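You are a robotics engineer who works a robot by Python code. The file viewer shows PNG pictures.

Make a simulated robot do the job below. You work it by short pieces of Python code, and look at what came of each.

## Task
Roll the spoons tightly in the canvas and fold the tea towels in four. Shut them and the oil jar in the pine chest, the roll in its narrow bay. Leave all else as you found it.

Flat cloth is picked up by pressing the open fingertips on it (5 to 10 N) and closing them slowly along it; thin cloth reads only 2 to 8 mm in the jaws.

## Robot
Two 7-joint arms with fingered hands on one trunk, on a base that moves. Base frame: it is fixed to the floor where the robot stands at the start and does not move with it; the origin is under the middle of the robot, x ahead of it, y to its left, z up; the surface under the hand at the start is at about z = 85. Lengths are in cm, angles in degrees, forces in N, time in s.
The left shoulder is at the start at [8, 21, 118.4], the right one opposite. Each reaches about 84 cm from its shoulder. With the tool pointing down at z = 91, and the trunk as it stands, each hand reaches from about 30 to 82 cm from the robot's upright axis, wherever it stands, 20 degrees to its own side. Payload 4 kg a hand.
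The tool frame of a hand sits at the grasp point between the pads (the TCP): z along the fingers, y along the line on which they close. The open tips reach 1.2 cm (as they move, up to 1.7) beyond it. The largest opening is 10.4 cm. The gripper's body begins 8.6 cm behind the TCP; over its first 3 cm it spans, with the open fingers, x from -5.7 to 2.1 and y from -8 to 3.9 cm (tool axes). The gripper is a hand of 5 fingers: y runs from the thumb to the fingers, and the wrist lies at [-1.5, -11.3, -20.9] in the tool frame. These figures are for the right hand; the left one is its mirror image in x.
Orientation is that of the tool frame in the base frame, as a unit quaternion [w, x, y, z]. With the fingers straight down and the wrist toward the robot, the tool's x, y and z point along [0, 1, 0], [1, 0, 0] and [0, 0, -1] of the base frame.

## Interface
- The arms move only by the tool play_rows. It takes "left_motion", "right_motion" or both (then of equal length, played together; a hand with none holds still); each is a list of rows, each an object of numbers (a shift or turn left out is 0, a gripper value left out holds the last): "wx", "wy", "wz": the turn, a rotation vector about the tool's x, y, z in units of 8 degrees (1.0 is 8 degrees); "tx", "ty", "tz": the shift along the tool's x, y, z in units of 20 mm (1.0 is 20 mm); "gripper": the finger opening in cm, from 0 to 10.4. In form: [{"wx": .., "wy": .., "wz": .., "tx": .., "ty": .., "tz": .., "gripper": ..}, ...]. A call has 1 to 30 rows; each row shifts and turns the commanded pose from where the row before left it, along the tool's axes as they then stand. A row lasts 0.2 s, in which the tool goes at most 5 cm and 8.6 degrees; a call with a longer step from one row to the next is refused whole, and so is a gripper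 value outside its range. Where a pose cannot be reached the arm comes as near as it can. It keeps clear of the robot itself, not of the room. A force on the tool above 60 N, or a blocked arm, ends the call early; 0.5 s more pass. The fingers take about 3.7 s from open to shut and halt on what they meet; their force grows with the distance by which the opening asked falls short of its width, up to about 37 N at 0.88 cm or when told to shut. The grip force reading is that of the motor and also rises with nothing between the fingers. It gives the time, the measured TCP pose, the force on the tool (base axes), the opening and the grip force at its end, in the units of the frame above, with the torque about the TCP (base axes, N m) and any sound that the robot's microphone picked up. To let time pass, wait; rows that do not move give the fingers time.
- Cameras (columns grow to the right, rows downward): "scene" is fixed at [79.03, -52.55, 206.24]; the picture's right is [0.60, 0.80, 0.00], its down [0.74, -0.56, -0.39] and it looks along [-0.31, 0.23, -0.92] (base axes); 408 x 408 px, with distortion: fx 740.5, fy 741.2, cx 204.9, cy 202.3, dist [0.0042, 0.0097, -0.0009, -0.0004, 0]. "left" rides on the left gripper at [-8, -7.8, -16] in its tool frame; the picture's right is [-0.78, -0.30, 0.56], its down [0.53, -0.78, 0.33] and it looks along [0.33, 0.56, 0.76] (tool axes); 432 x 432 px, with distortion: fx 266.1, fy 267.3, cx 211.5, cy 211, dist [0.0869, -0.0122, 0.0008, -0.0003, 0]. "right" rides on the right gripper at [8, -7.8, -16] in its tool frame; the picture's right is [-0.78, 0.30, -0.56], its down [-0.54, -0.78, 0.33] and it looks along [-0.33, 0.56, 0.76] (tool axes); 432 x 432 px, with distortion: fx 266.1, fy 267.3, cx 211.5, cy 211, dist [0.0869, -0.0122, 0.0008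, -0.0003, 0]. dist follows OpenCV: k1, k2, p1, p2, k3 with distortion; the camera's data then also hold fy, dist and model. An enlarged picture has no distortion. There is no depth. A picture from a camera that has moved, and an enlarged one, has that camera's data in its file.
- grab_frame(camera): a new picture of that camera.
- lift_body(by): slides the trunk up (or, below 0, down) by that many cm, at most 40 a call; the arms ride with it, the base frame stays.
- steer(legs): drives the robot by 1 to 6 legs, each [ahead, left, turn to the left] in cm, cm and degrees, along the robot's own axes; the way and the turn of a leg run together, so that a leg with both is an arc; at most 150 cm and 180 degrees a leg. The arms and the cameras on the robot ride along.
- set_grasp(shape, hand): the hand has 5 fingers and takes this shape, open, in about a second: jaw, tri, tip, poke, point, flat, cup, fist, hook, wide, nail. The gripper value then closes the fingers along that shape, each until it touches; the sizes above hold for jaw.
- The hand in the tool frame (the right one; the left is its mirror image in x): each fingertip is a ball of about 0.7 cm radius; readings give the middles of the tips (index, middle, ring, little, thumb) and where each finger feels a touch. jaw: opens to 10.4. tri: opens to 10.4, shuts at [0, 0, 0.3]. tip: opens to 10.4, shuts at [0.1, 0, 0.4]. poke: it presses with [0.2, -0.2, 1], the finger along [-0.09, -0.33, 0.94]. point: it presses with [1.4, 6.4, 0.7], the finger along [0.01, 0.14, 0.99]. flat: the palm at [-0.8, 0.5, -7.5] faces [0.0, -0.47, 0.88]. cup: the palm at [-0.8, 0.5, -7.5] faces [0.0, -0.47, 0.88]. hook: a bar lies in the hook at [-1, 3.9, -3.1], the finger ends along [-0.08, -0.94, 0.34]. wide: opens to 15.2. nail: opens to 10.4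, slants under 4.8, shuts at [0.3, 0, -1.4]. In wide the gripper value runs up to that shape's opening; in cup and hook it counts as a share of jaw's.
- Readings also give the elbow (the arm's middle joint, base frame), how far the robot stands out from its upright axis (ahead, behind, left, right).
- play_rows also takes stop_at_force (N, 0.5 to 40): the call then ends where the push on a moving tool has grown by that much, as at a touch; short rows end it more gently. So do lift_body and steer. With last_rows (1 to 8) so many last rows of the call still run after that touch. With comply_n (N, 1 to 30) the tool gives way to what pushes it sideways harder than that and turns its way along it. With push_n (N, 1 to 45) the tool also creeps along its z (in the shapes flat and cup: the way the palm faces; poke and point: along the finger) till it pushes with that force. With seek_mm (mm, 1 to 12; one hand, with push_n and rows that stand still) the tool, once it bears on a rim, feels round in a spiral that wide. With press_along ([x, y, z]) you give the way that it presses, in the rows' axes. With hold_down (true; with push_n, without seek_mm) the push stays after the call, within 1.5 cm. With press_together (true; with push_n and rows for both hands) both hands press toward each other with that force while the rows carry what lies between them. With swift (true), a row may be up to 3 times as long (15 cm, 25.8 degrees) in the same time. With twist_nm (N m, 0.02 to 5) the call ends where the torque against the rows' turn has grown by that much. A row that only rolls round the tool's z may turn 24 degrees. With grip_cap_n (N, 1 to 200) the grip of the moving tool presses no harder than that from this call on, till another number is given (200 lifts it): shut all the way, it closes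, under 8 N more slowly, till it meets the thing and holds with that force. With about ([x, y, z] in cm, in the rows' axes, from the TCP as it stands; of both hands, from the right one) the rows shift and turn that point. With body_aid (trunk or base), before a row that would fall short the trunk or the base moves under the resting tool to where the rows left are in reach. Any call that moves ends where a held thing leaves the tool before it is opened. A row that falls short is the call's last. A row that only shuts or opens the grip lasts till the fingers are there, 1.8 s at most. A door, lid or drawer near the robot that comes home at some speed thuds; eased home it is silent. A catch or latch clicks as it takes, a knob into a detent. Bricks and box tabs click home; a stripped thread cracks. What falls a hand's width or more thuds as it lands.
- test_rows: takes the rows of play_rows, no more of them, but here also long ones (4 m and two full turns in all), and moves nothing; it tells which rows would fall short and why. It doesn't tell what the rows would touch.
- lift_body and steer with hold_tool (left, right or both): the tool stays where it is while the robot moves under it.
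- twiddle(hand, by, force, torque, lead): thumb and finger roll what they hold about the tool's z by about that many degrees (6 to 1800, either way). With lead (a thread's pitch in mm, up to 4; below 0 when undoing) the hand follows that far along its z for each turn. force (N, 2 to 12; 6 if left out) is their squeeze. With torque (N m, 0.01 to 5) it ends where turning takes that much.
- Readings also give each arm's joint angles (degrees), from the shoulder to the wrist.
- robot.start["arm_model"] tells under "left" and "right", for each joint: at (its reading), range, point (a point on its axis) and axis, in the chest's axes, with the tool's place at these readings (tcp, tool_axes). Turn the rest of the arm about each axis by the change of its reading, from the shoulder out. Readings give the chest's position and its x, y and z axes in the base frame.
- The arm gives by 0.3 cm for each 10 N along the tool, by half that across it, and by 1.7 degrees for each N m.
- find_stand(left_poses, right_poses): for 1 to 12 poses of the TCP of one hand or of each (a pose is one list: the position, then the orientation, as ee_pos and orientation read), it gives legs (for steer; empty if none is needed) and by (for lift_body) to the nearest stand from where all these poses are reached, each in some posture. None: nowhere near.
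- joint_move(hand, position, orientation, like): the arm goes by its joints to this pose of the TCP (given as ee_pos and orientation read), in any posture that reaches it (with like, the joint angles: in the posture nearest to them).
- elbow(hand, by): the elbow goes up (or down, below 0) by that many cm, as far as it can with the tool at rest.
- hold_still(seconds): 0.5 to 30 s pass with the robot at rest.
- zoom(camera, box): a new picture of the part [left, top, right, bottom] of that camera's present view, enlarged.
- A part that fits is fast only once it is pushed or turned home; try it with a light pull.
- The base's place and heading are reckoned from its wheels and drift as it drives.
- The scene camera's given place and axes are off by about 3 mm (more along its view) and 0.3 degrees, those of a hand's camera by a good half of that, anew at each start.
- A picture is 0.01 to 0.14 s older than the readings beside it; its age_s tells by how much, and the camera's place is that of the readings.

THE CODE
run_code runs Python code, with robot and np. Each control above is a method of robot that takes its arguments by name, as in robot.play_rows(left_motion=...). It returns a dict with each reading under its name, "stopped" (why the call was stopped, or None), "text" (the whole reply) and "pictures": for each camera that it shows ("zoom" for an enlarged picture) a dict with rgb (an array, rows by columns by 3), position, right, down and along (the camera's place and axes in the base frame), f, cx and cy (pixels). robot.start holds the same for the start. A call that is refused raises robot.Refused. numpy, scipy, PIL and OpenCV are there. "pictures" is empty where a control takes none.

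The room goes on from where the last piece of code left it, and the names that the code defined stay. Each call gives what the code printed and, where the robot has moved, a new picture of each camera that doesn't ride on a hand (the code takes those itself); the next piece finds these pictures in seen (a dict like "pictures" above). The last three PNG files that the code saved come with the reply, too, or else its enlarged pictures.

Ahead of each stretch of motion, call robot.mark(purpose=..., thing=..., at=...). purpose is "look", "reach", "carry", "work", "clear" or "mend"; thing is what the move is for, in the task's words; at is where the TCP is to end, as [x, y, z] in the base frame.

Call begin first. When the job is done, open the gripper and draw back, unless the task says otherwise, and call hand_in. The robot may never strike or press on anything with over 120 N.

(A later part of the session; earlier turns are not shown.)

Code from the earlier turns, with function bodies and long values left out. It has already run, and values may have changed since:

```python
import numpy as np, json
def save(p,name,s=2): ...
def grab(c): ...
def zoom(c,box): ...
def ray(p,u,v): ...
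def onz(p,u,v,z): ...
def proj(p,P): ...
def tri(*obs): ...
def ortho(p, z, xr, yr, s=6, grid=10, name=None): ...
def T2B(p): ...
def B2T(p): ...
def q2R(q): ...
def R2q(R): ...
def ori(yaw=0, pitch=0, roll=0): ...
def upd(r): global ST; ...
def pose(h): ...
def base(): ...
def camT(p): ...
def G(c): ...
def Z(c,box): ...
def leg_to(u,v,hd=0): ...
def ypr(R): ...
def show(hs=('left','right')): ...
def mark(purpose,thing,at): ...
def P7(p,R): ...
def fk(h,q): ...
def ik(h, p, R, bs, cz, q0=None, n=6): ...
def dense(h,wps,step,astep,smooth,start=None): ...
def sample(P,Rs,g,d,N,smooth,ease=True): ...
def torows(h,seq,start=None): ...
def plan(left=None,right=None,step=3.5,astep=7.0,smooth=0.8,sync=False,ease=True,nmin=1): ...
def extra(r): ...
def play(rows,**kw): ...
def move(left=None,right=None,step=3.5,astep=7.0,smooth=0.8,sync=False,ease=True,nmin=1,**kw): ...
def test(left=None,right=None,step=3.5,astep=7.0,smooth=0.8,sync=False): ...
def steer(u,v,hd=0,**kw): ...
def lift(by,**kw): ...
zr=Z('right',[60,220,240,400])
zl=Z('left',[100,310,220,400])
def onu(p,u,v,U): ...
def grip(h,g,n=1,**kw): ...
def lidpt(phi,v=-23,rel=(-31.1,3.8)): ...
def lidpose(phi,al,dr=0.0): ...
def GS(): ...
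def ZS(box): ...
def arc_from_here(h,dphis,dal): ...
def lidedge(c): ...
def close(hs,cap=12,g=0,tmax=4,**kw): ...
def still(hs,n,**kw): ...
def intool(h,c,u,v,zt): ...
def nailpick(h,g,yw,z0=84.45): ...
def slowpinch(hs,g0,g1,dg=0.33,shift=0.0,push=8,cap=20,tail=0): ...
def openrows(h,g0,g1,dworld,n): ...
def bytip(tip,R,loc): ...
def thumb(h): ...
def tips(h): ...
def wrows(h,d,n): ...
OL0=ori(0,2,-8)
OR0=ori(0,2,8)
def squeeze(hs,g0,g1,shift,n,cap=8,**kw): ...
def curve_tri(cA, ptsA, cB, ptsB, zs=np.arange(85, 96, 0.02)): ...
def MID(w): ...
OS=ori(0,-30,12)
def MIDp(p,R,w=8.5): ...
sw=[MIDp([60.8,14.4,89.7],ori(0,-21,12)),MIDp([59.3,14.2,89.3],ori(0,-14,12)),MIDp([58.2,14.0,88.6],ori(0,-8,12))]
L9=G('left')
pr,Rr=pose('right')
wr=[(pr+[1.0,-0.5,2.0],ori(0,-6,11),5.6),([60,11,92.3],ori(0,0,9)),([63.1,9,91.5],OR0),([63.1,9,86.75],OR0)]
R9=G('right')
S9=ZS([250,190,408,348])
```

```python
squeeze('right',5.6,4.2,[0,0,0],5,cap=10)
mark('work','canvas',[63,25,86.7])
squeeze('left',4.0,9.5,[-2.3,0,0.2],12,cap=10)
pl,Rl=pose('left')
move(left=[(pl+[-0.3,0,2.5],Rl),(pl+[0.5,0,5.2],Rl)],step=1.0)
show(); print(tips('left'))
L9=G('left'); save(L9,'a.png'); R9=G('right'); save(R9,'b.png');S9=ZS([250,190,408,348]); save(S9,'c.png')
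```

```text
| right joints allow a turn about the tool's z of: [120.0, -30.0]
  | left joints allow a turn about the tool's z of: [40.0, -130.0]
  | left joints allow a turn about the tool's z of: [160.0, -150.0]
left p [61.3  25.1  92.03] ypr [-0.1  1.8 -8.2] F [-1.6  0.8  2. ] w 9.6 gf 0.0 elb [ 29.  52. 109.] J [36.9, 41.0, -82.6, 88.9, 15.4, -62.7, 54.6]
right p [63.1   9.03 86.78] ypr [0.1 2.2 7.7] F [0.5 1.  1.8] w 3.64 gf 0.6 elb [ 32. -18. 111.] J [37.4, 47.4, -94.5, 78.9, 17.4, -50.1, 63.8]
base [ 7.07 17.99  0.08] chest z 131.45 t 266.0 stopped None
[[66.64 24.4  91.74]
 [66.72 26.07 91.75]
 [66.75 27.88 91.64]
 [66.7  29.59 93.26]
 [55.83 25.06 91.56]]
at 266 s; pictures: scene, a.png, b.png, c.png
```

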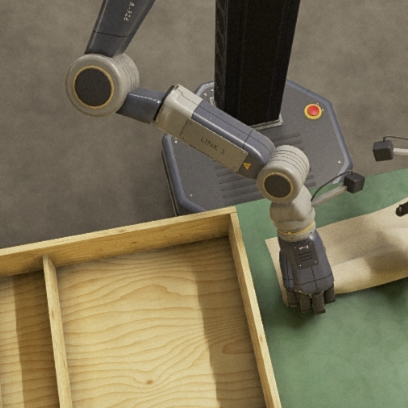

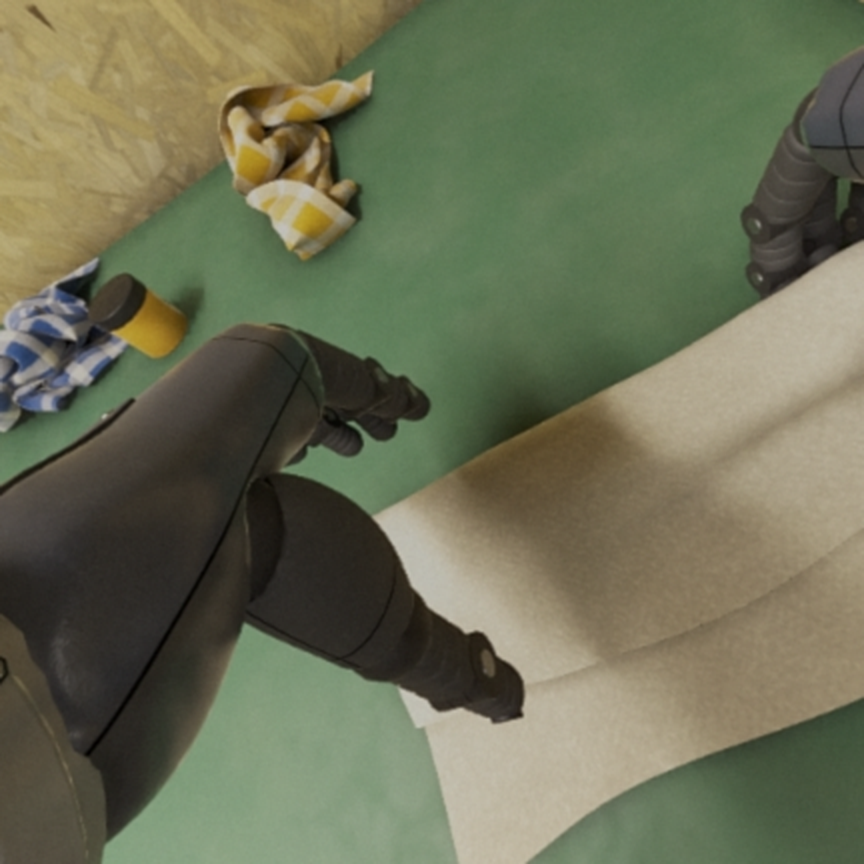

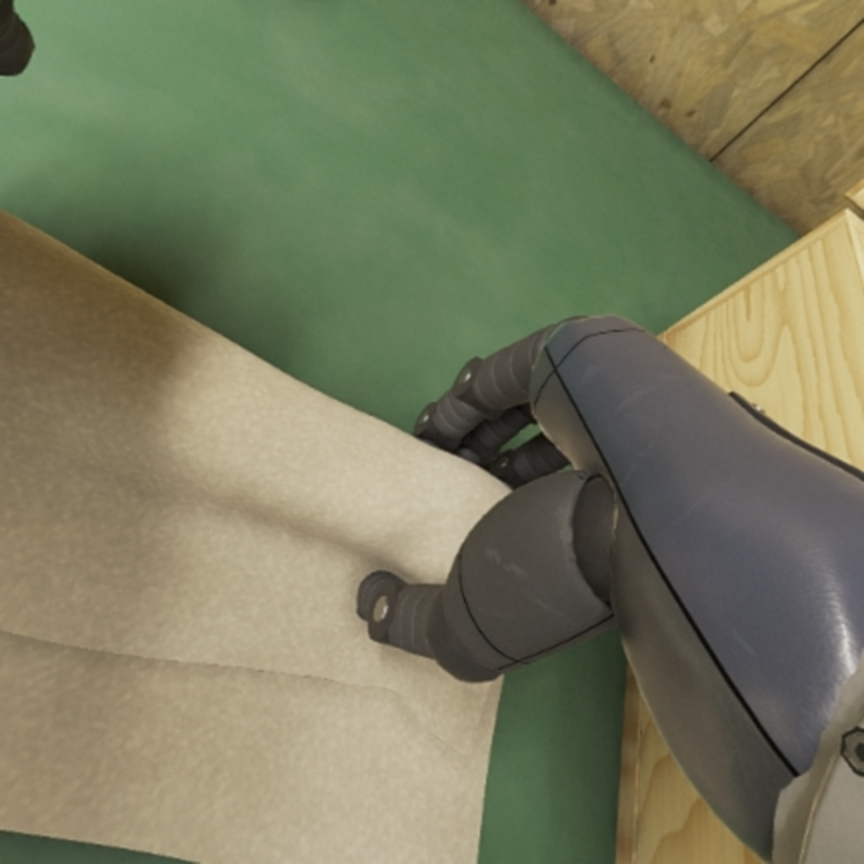

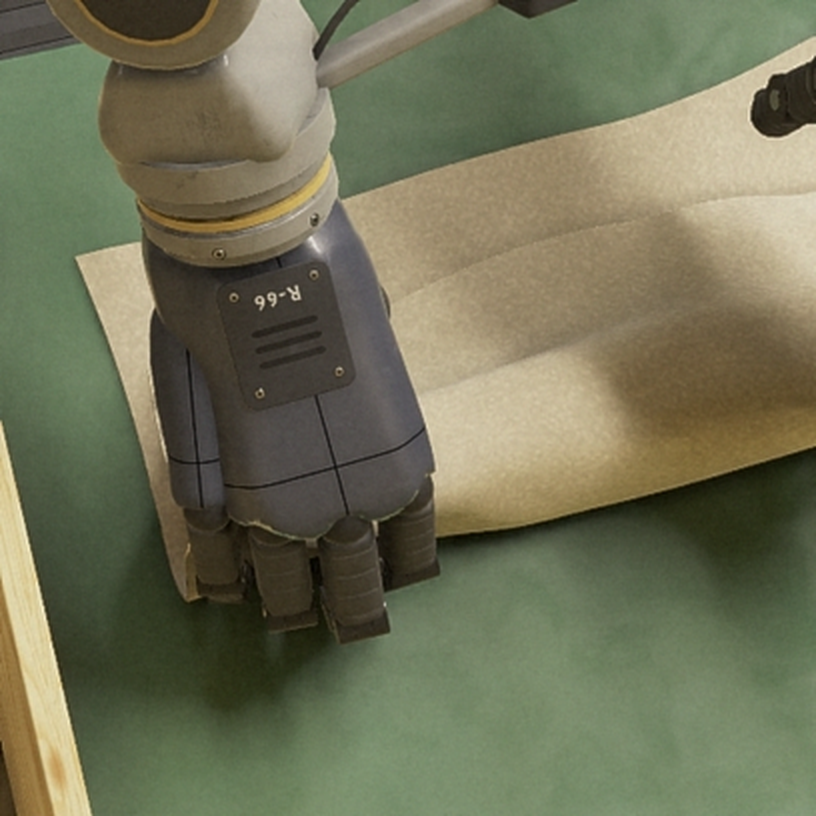

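```python
mark('work','canvas',[63.1,25,86.75])
move(left=[([63.0,25,91.8],OL0,5.6),([63.0,25,90.8],OL0)],nmin=8,step=1)
move(left=[([63.0,25,86.75],OL0)],step=0.7)
squeeze('left',5.6,4.0,[0.1,0,0],5,cap=8)
r=upd(robot.play_rows(left_motion=[dict(gripper=g) for g in(3.6,3.2,2.8,2.4,2.4,2.4,2.4)],right_motion=[dict(gripper=g) for g in(3.6,3.2,2.8,2.4,2.4,2.4,2.4)],grip_cap_n=8)); extra(r)
show(); print(tips('left'),tips('right'))
L9=G('left'); save(L9,'a.png'); R9=G('right'); save(R9,'b.png');S9=ZS([250,190,408,348]); save(S9,'c.png')
```

```text
| left joints allow a turn about the tool's z of: [130.0, -130.0]
  | left joints allow a turn about the tool's z of: [40.0, -120.0]
  | left joints allow a turn about the tool's z of: [40.0, -120.0]
  | left_touch: [[-0.6, 1.9, 0.34], -, -, -, -] / left joints allow a turn about the tool's z of: [40.0, -120.0] / right joints allow a turn about the tool's z of: [120.0, -30.0]
left p [63.13 25.   86.76] ypr [-0.   2.5 -7.7] F [0.4 0.7 2.8] w 3.2 gf 8.1 elb [ 30.  51. 108.] J [33.3, 39.0, -82.7, 77.8, 12.2, -53.0, 55.6]
right p [63.1   9.02 86.9 ] ypr [0.2 2.2 7.8] F [-1.4 -1.5  2.9] w 3.17 gf 6.2 elb [ 32. -18. 111.] J [37.5, 47.5, -94.4, 79.1, 17.6, -50.2, 63.8]
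base [ 7.07 17.99  0.08] chest z 131.41 t 274.0 stopped None
[[65.6  24.41 86.49]
 [65.47 26.04 86.31]
 [65.05 27.63 86.47]
 [65.09 29.47 87.48]
 [61.14 24.87 86.47]] [[65.36  9.69 86.65]
 [65.57  7.88 86.54]
 [65.51  6.27 86.51]
 [65.26  4.62 87.57]
 [60.76  9.11 86.55]]
at 274 s; pictures: scene, a.png, b.png, c.png
```

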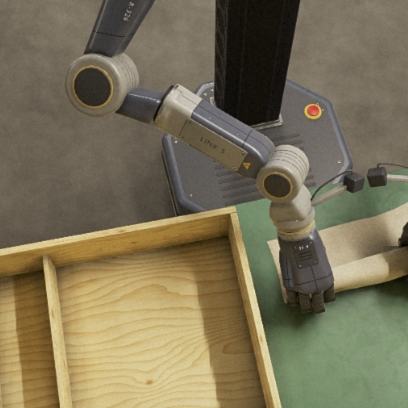

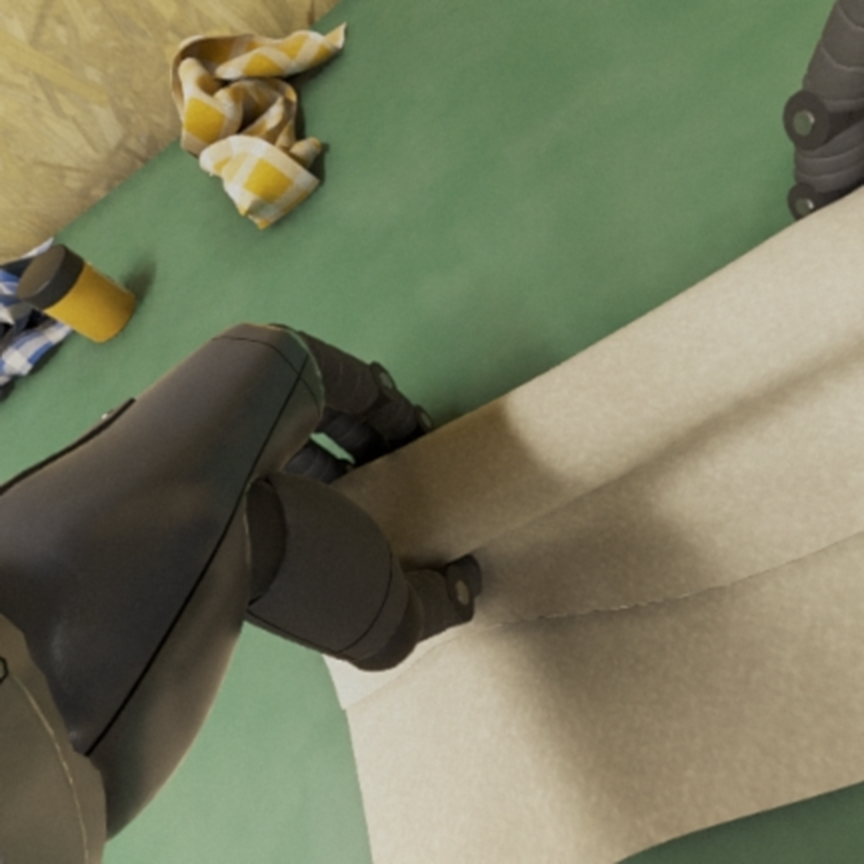

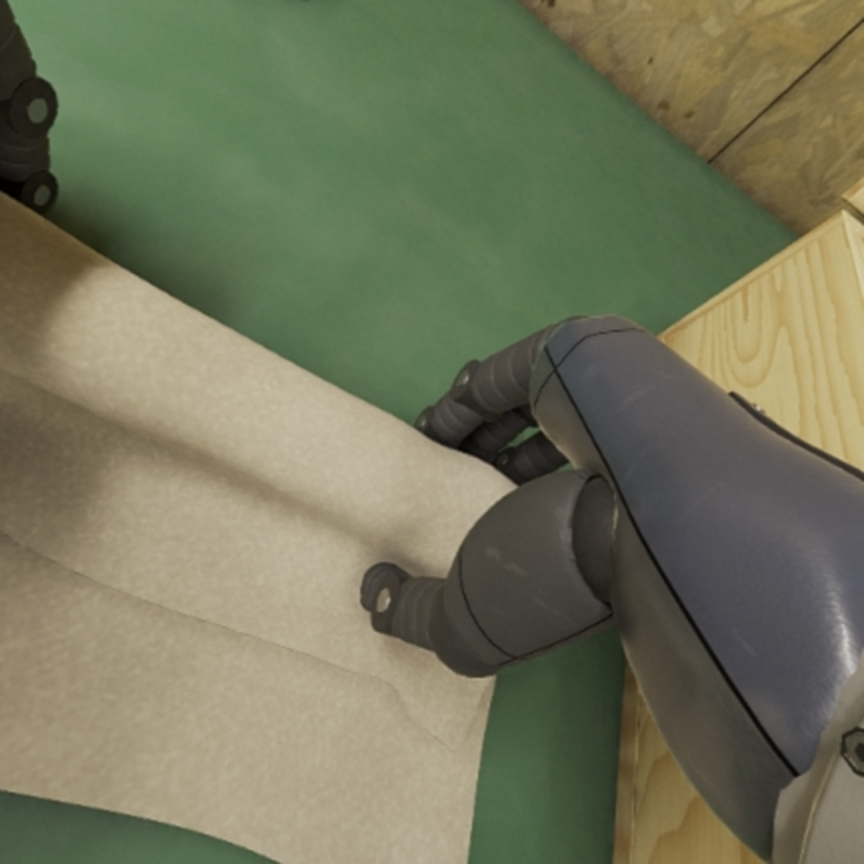

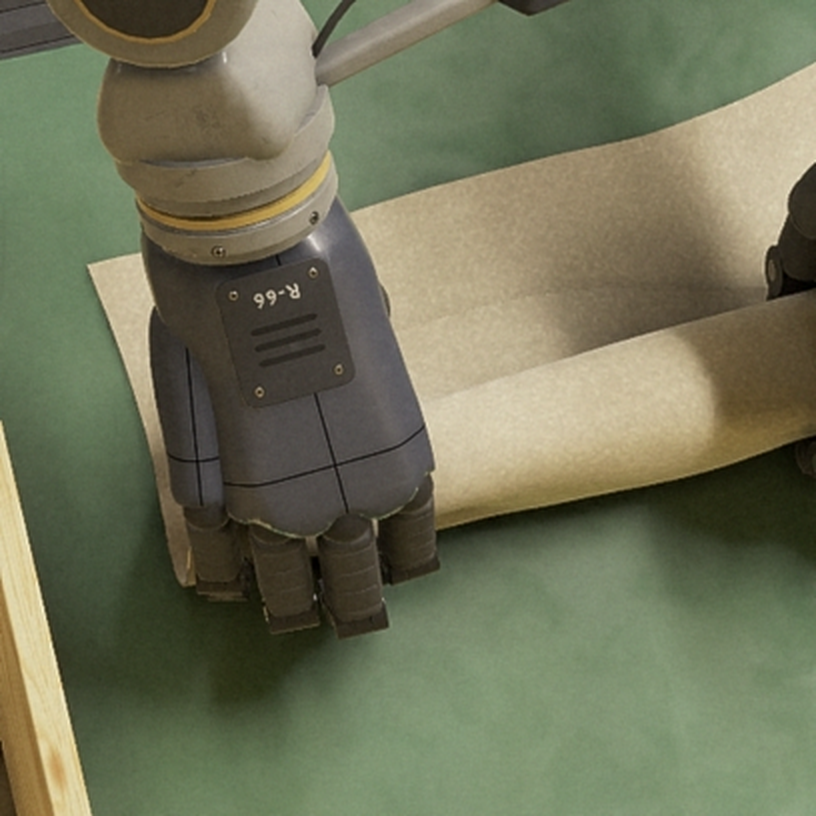

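```python
def two(u,z,pitch,vl=25,vr=9,roll=8):
    return ([u,vl,z],ori(0,pitch,-roll)),([u,vr,z+0.05],ori(0,pitch,roll))
def two_move(lst,**kw):
    W=[two(*a) for a in lst]; return move(left=[w[0] for w in W],right=[w[1] for w in W],sync=True,**kw)
def two_test(lst,**kw):
    W=[two(*a) for a in lst]; return test(left=[w[0] for w in W],right=[w[1] for w in W],sync=True,**kw)
two_test([(64.3,89,15),(65,91,35),(62.5,89.3,42),(60.8,87.95,45),(68.5,87.95,45)])
r=upd(robot.play_rows(left_motion=[dict(gripper=2.0)]*2,right_motion=[dict(gripper=2.0)]*2,grip_cap_n=11)); extra(r)
mark('work','canvas',[65,25,91])
two_move([(63.8,88.0,10),(64.5,89.6,24),(65,91,36)],step=0.5,astep=3)
show(); print(tips('left'),tips('right'))
L9=G('left'); save(L9,'a.png'); R9=G('right'); save(R9,'b.png');S9=ZS([250,190,408,348]); save(S9,'c.png')
```

```text
TEST every row is in reach
left fingertips at the last pose, as now bent (base frame): [[74.4, -6.0, 89.4], [75.1, -4.5, 89.1], [75.4, -2.8, 88.9], [75.5, -0.9, 89.7], [71.6, -4.2, 86.3]]
right fingertips at the last pose, as now bent (base frame): [[68.1, -19.4, 89.3], [67.8, -21.1, 89.2], [67.1, -22.6, 89.2], [65.5, -23.7, 89.8], [65.1, -18.6, 86.0]]
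  | left_touch: [[-0.58, 1.92, 0.36], -, -, -, [-0.04, -1.28, 0.53]] / left joints allow a turn about the tool's z of: [40.0, -120.0] / right joints allow a turn about the tool's z of: [120.0, -30.0]
  | left joints allow a turn about the tool's z of: [330.0, -260.0] / right joints allow a turn about the tool's z of: [270.0, -320.0]
left p [65.08 24.95 90.92] ypr [ 0.4 35.4 -8.5] F [-2.6 -1.3  0.3] w 1.41 gf 0.4 elb [ 19.  46. 102.] J [49.4, 15.6, -84.3, 81.9, -49.4, -27.7, 77.6]
right p [64.99  9.01 90.85] ypr [-0.4 35.9  8.3] F [ 0.4 -0.5  0.3] w 2.01 gf 0.5 elb [ 21. -15. 105.] J [55.0, 25.8, -99.2, 82.9, -49.5, -33.6, 90.6]
base [ 7.07 17.99  0.08] chest z 131.42 t 278.5 stopped None
[[66.49 24.29 91.5 ]
 [66.51 25.99 91.33]
 [66.24 27.7  91.05]
 [65.68 29.34 92.02]
 [63.93 24.93 89.76]] [[66.4   9.69 91.51]
 [66.72  7.93 91.56]
 [67.08  6.37 91.97]
 [65.77  4.59 92.09]
 [63.91  9.03 89.83]]
at 279 s; pictures: scene, a.png, b.png, c.png
```

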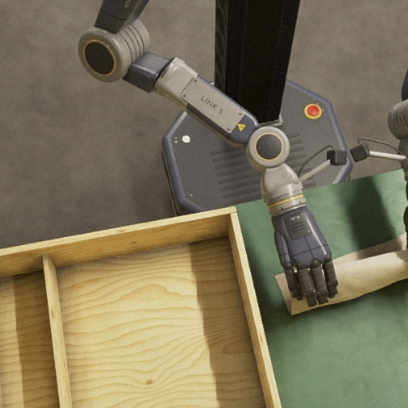

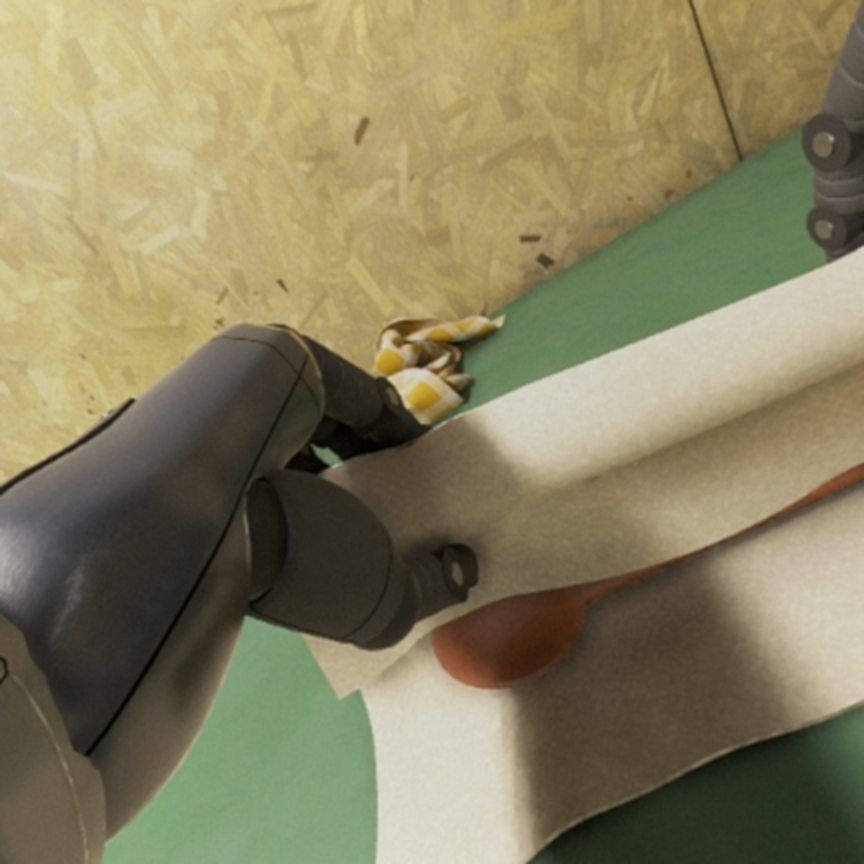

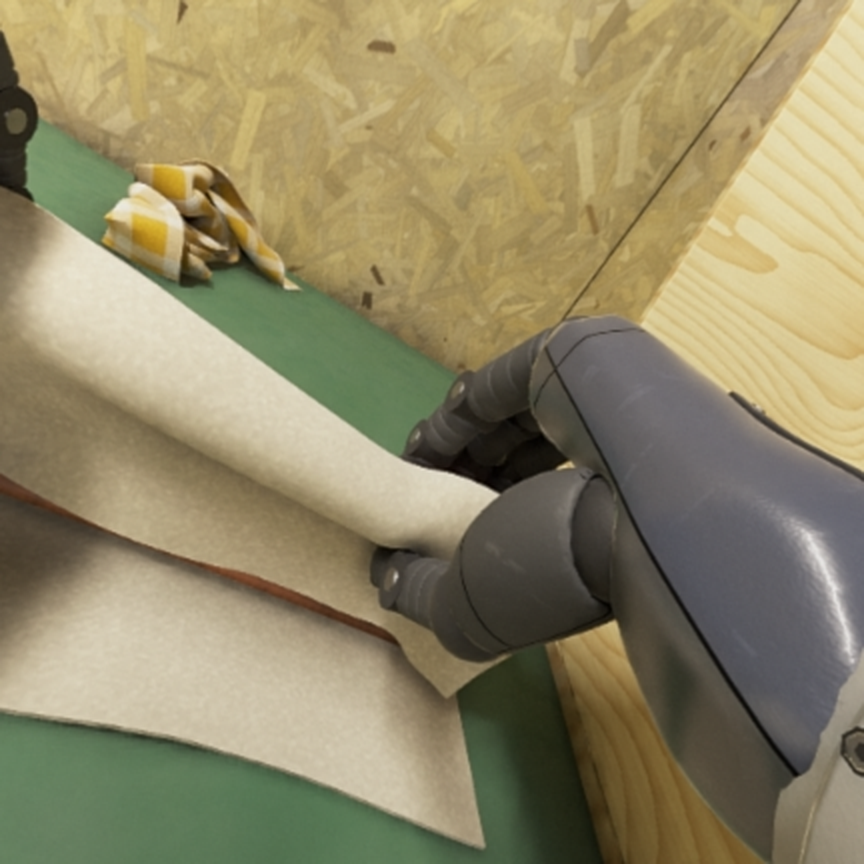

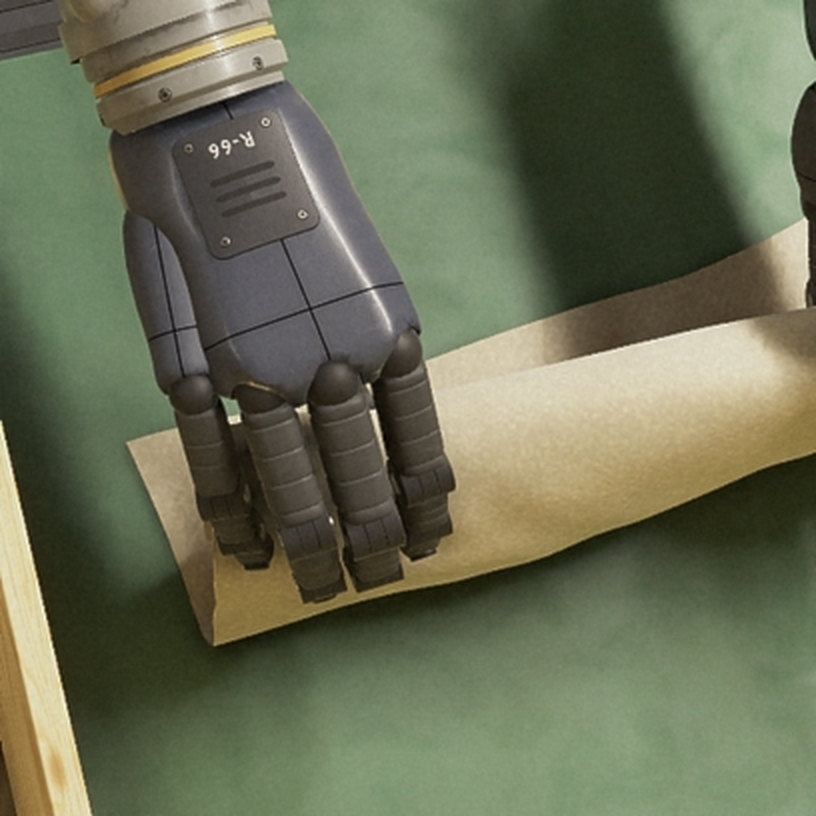

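```python
print('bowl near rim',onz(L9,500/2,688/2,86.2),'left',onz(L9,433/2,640/2,86.2),'neck',onz(L9,585/2,603/2,85.2))
print('handle near bottom',onz(L9,760/2,527/2,85.15),onz(L9,860/2,480/2,85.15),onz(R9,300/2,607/2,85.15),onz(R9,395/2,642/2,85.15))
print('near edge',[onz(L9,x/2,y/2,85.1) for x,y in[(530,862),(700,765),(860,703)]],[onz(R9,x/2,y/2,85.1) for x,y in[(2,712),(250,760),(484,849)]])
print('flap edge',curve_tri(L9,[(700,550),(780,511),(850,470)],R9,[(-60,445),(0,474),(100,527),(200,562),(300,590)]))
for z in (87,88,89): print(z,onz(L9,340/2,699/2,z),onz(R9,449/2,698/2,z),onz(L9,780/2,511/2,z))
save(Z('left',[150,260,330,400]),'a.png'); save(Z('right',[100,260,280,400]),'b.png')
```

```text
bowl near rim [61.95 25.2  86.2 ] left [65.21 27.78 86.2 ] neck [64.86 21.78 85.2 ]
handle near bottom [65.06 15.31 85.15] [65.34 12.   85.15] [65.52 10.52 85.15] [65.91  6.2  85.15]
near edge [array([57.82, 25.49, 85.1 ]), array([58.65, 20.51, 85.1 ]), array([58.91, 16.53, 85.1 ])] [array([58.77, 16.86, 85.1 ]), array([59.54, 10.74, 85.1 ]), array([59.59,  2.71, 85.1 ])]
flap edge [(array([62.73, 17.61, 87.4 ]), np.float64(1.3)), (array([61.15, 15.68, 89.06]), np.float64(0.0)), (array([63.34, 13.01, 87.46]), np.float64(0.0))]
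87 [63.57 31.39 87.  ] [62.48  5.   87.  ] [63.39 15.04 87.  ]
88 [62.47 30.47 88.  ] [61.44  5.74 88.  ] [62.3  15.35 88.  ]
89 [61.37 29.55 89.  ] [60.41  6.47 89.  ] [61.22 15.66 89.  ]
at 279 s; pictures: a.png, b.png
```

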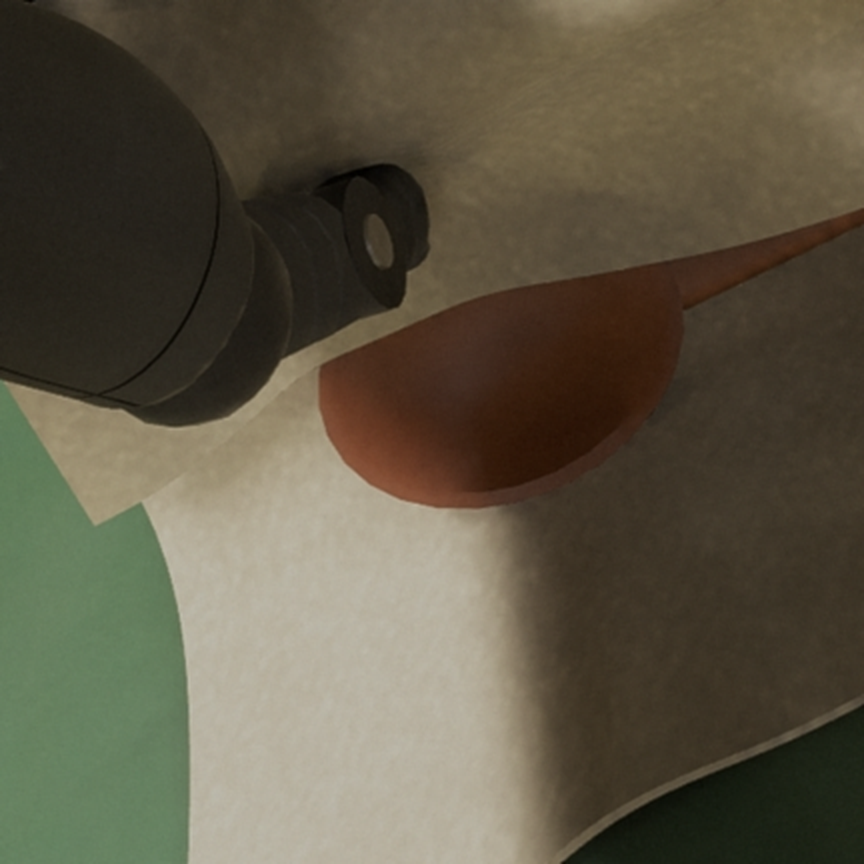

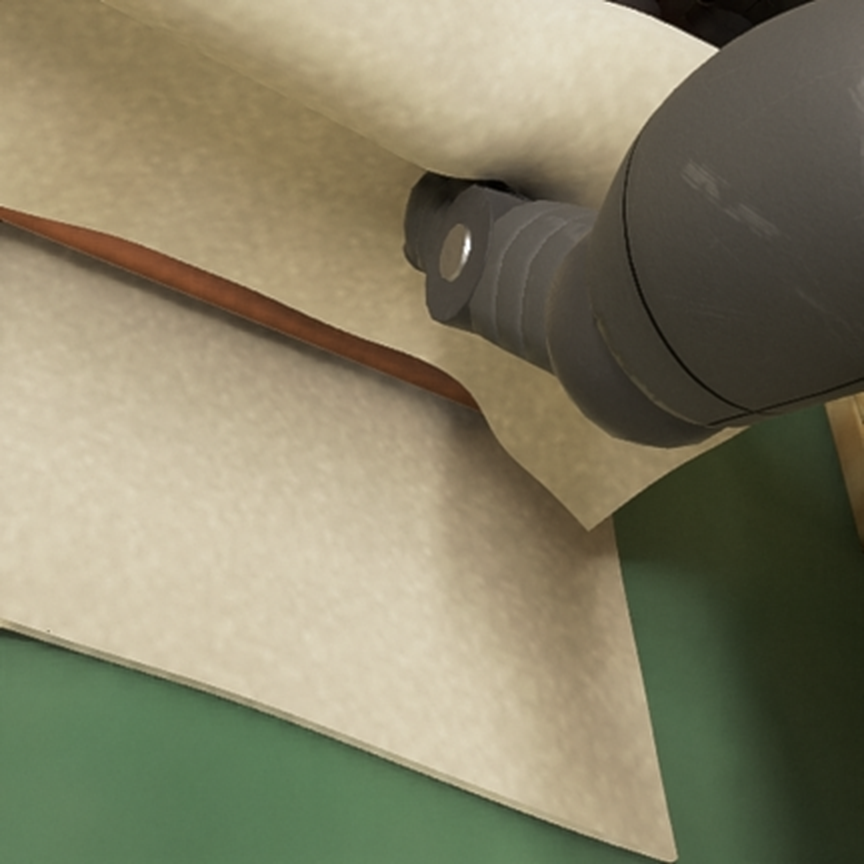

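```python
show(['left','right'])
print(base())
s=GS(); save(s,'s.png')
l=G('left'); save(l,'l.png')
r=G('right'); save(r,'r.png')
```

```text
left p [65.08 24.95 90.92] ypr [ 0.4 35.4 -8.5] F [-2.6 -1.3  0.3] w 1.41 gf 0.4 elb [ 19.  46. 102.] J [49.4, 15.6, -84.3, 81.9, -49.4, -27.7, 77.6]
right p [64.99  9.01 90.85] ypr [-0.4 35.9  8.3] F [ 0.4 -0.5  0.3] w 2.01 gf 0.5 elb [ 21. -15. 105.] J [55.0, 25.8, -99.2, 82.9, -49.5, -33.6, 90.6]
base [ 7.07 17.99  0.08] chest z 131.42 t 278.5 stopped None
(np.float64(7.068291326347236), np.float64(17.993856110514066), np.float64(0.0799999999999983))
at 279 s; pictures: s.png, l.png, r.png
```

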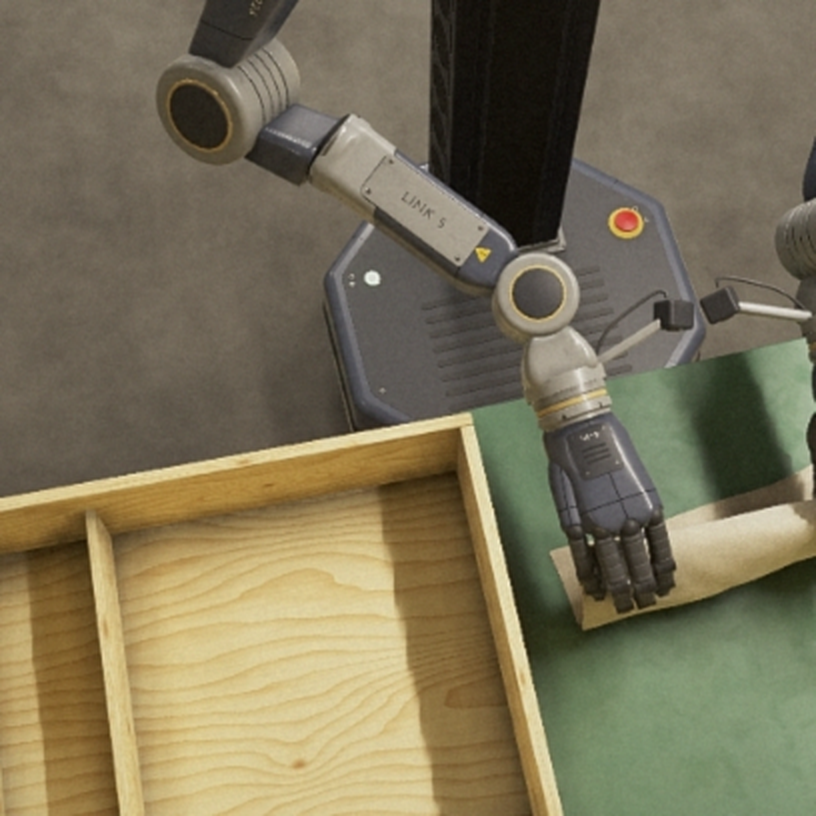

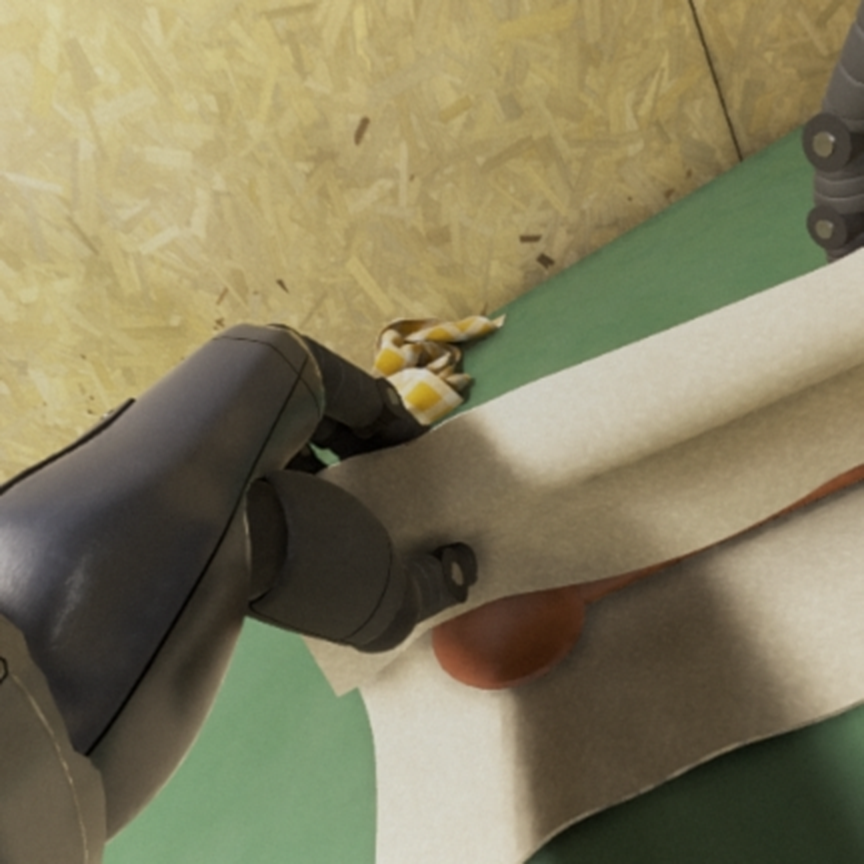

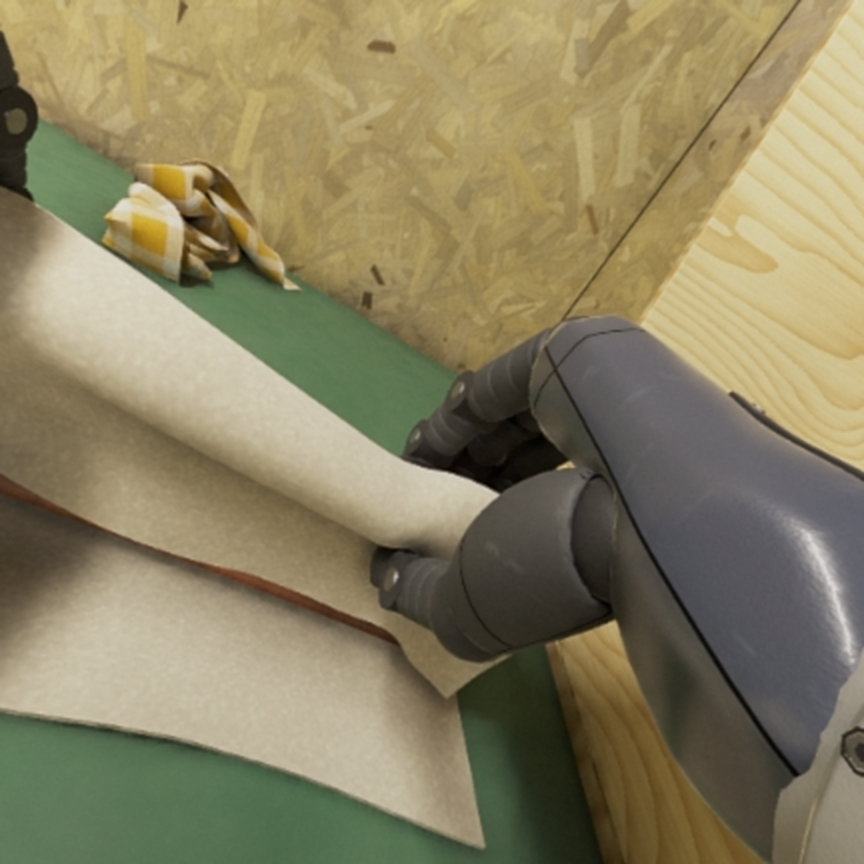

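```python
print(two_test([(62.6,90.4,39),(61.4,89.0,43)]))
mark('work','canvas with the spoons',[61.4,17,89.0])
r=two_move([(62.6,90.4,39),(61.4,89.0,43)],step=1.0,astep=3,nmin=6)
show(['left','right'])
l=G('left'); save(l,'l.png')
r=G('right'); save(r,'r.png')
s=GS(); save(s,'s.png')
```

```text
TEST every row is in reach
left fingertips at the last pose, as now bent (base frame): [[67.2, -2.8, 89.8], [68.0, -1.3, 89.5], [68.2, 0.5, 89.3], [68.4, 2.1, 90.2], [65.5, -1.4, 87.7]]
right fingertips at the last pose, as now bent (base frame): [[61.3, -16.3, 89.9], [60.9, -18.0, 90.0], [60.5, -19.6, 90.4], [58.6, -20.7, 90.5], [58.9, -16.0, 87.8]]
every row is in reach
left fingertips at the last pose, as now bent (base frame): [[67.2, -2.8, 89.8], [68.0, -1.3, 89.5], [68.2, 0.5, 89.3], [68.4, 2.1, 90.2], [65.5, -1.4, 87.7]]
right fingertips at the last pose, as now bent (base frame): [[61.3, -16.3, 89.9], [60.9, -18.0, 90.0], [60.5, -19.6, 90.4], [58.6, -20.7, 90.5], [58.9, -16.0, 87.8]]
  | right_touch: [-, -, -, -, [-0.26, -1.2, -0.6]] / left joints allow a turn about the tool's z of: [120.0, -120.0] / right joints allow a turn about the tool's z of: [120.0, -120.0]
left p [61.42 25.01 89.05] ypr [-0.2 43.4 -7.7] F [-1.4 -0.2  1.4] w 1.51 gf 0.8 elb [ 14.  46. 102.] J [80.7, 11.5, -116.4, 79.6, -89.5, -26.8, 111.7]
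right p [61.36  8.93 89.04] ypr [ 0.3 42.7  7.6] F [-1.1  0.1 -0.2] w 1.8 gf 0.8 elb [ 18. -15. 104.] J [70.8, 22.1, -117.1, 81.2, -78.3, -35.1, 113.2]
base [ 7.07 17.99  0.08] chest z 131.48 t 280.9 stopped None
at 281 s; pictures: scene, l.png, r.png, s.png
```

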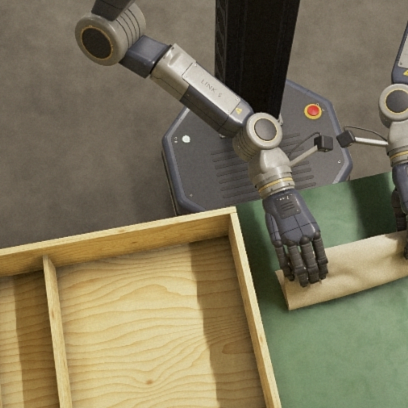

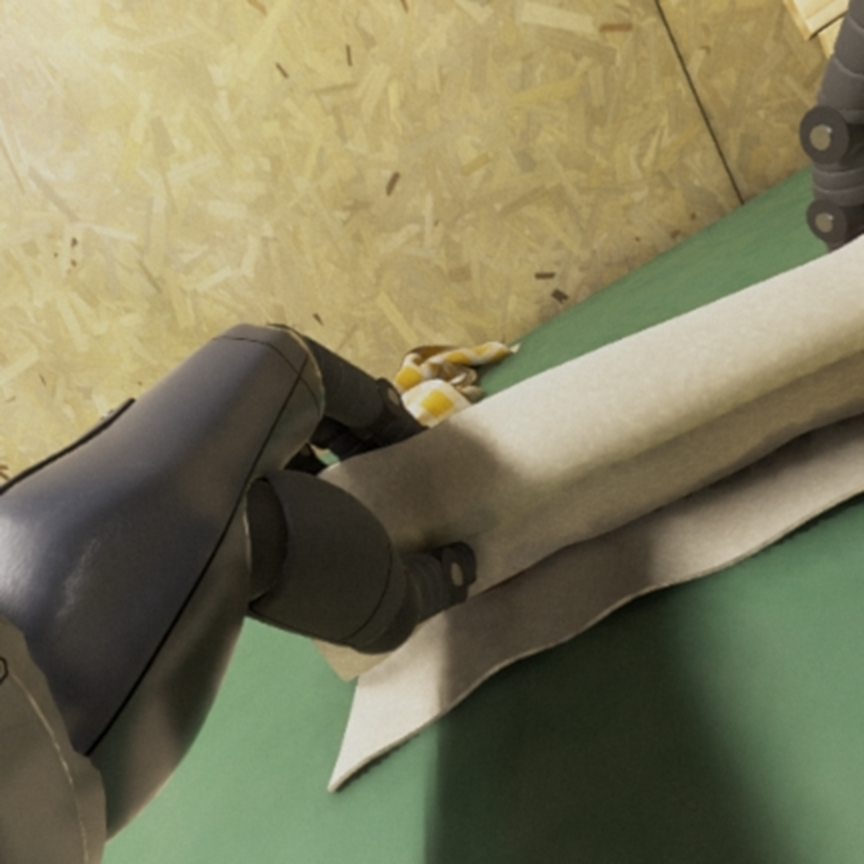

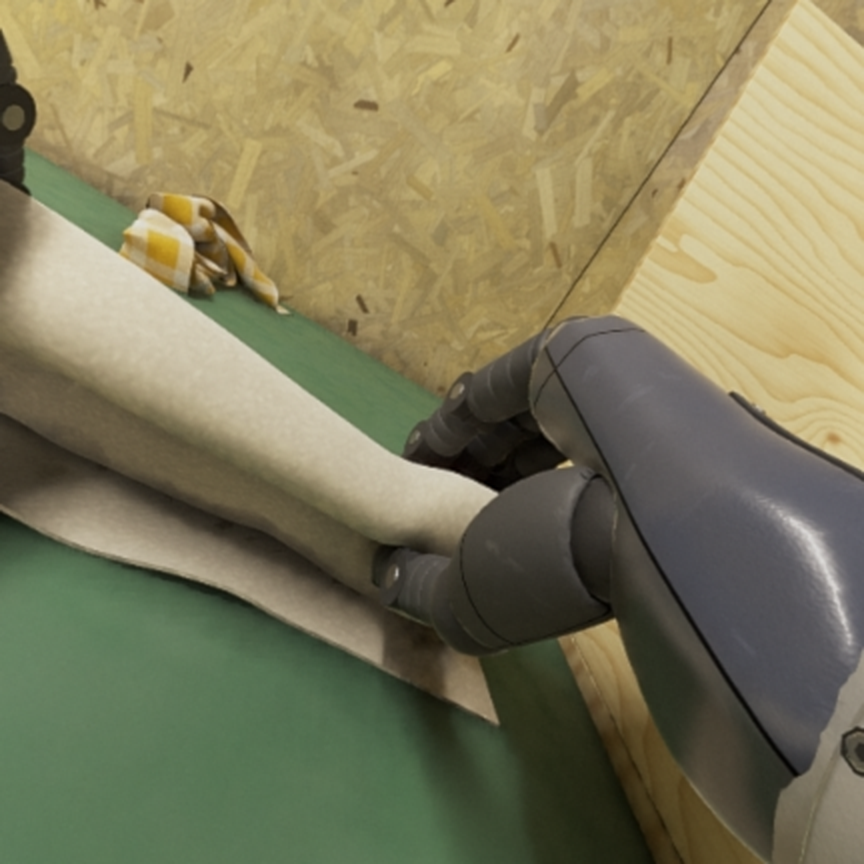

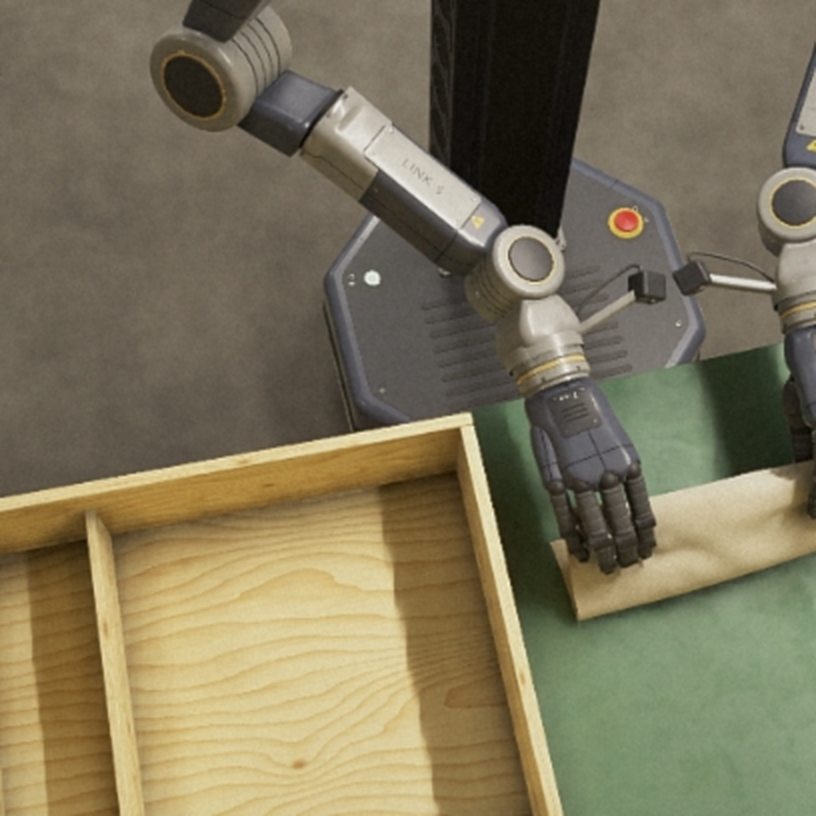

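```python
l=G('left'); r=G('right')
for nm,p,pts in [('L',l,[(355,680),(480,592),(560,550),(660,510),(760,455),(860,415),(332,790),(500,670),(700,575),(860,497)]),('R',r,[(0,413),(130,478),(250,527),(370,595),(480,657),(498,724),(250,602),(100,555)])]:
    for q in pts: print(nm,q,np.round(onz(p,(q[0]/2,q[1]/2),85.25),1))
zl=Z('left',[130,180,432,420]); save(zl,'zl.png')
zr=Z('right',[0,170,280,390]); save(zr,'zr.png')
print(tips('left'),tips('right'))
```

```text
Traceback (most recent call last):
  File "code95", line 3, in <module>
    for q in pts: print(nm,q,np.round(onz(p,(q[0]/2,q[1]/2),85.25),1))
                                      ~~~^^^^^^^^^^^^^^^^^^^^^^^^^
TypeError: onz() missing 1 required positional argument: 'z'
at 281 s; pictures: none, as the robot has not moved
```

```python
l=G('left'); r=G('right')
zl=Z('left',[130,180,432,420]); save(zl,'zl.png')
zr=Z('right',[0,170,280,390]); save(zr,'zr.png')
```

```text
at 281 s; pictures: zl.png, zr.png
```

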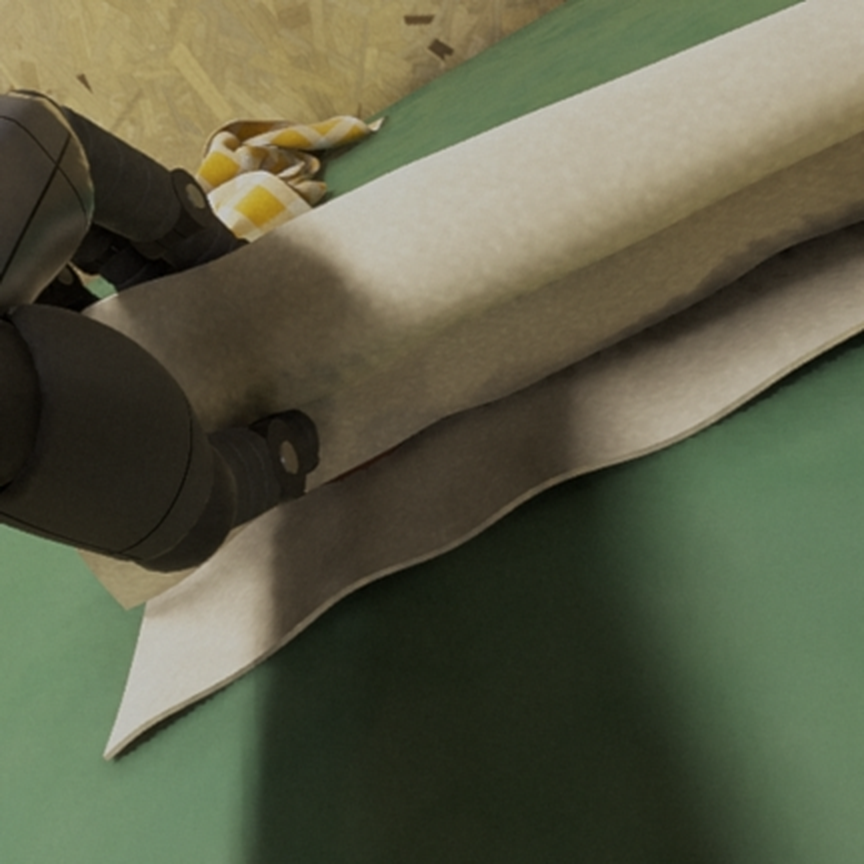

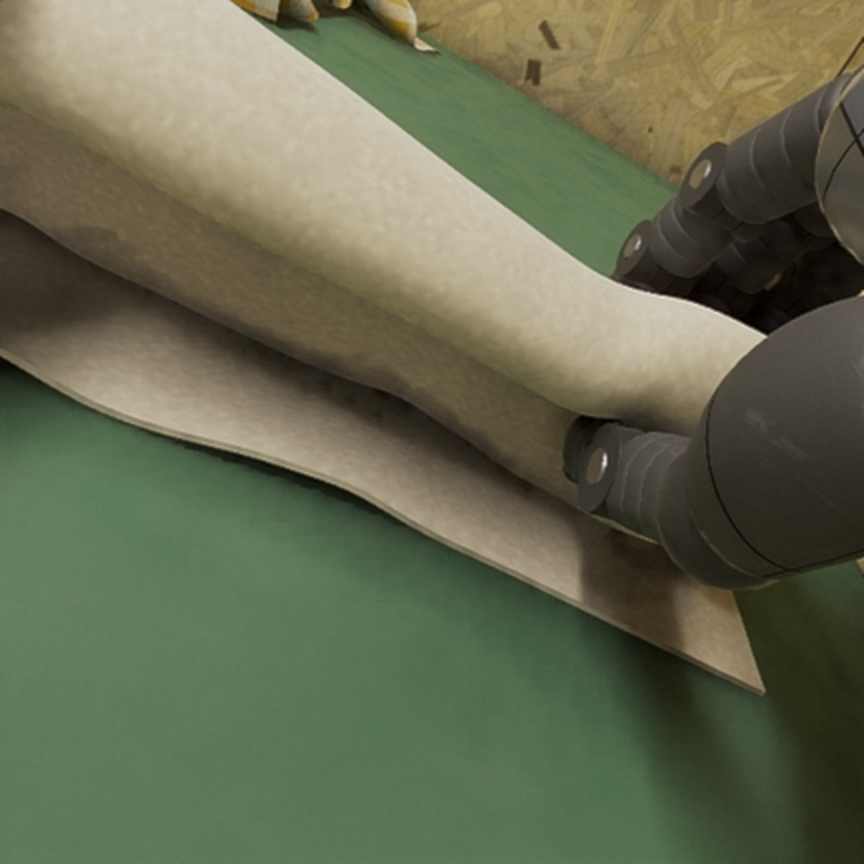

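```python
for nm,p,pts in [('L',zl,[(128,608),(305,490),(380,455),(500,398),(650,325),(780,250),(860,222),(106,757),(360,585),(560,475),(860,325)]),('R',zr,[(0,208),(120,272),(280,350),(400,397),(520,475),(650,540),(764,692),(360,495),(100,408)])]:
    sc=p['rgb'].shape[0]/864
    for q in pts: print(nm,q,np.round(onz(p,q[0]*sc,q[1]*sc,85.3),1),np.round(onz(p,q[0]*sc,q[1]*sc,86.0),1))
print(tips('left').round(1),tips('right').round(1))
s=GS(); ortho(s,86,(50,80),(-5,32),20,5,'o.png')
```

```text
L (128, 608) [60.9 31.2 85.3] [59.8 30.4 86. ]
L (305, 490) [62.4 25.8 85.3] [61.2 25.4 86. ]
L (380, 455) [62.4 23.6 85.3] [61.2 23.3 86. ]
L (500, 398) [62.4 20.2 85.3] [61.2 20.1 86. ]
L (650, 325) [62.4 16.3 85.3] [61.2 16.5 86. ]
L (780, 250) [62.9 12.9 85.3] [61.7 13.3 86. ]
L (860, 222) [62.5 11.3 85.3] [61.3 11.8 86. ]
L (106, 757) [56.4 30.5 85.3] [55.6 29.8 86. ]
L (360, 585) [58.1 24.4 85.3] [57.2 24.1 86. ]
L (560, 475) [58.7 19.7 85.3] [57.8 19.7 86. ]
L (860, 325) [59.1 13.5 85.3] [58.2 13.8 86. ]
R (0, 208) [63.  22.4 85.3] [61.8 21.9 86. ]
R (120, 272) [62.8 19.7 85.3] [61.6 19.4 86. ]
R (280, 350) [62.8 15.9 85.3] [61.6 15.8 86. ]
R (400, 397) [63.2 12.9 85.3] [62.  13.1 86. ]
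R (520, 475) [62.4  9.6 85.3] [61.2  9.9 86. ]
R (650, 540) [62.3  5.8 85.3] [61.1  6.4 86. ]
R (764, 692) [58.8  3.2 85.3] [57.8  3.9 86. ]
R (360, 495) [59.2 13.  85.3] [58.3 13.1 86. ]
R (100, 408) [58.4 17.8 85.3] [57.5 17.6 86. ]
[[62.7 24.3 89.8]
 [62.8 26.  89.6]
 [62.3 27.7 89.4]
 [61.8 29.4 90.2]
 [60.6 25.1 87.8]] [[62.7  9.6 89.9]
 [63.   7.9 90. ]
 [63.4  6.2 90.4]
 [62.   4.5 90.4]
 [60.4  9.  87.7]]
at 281 s; pictures: o.png
```

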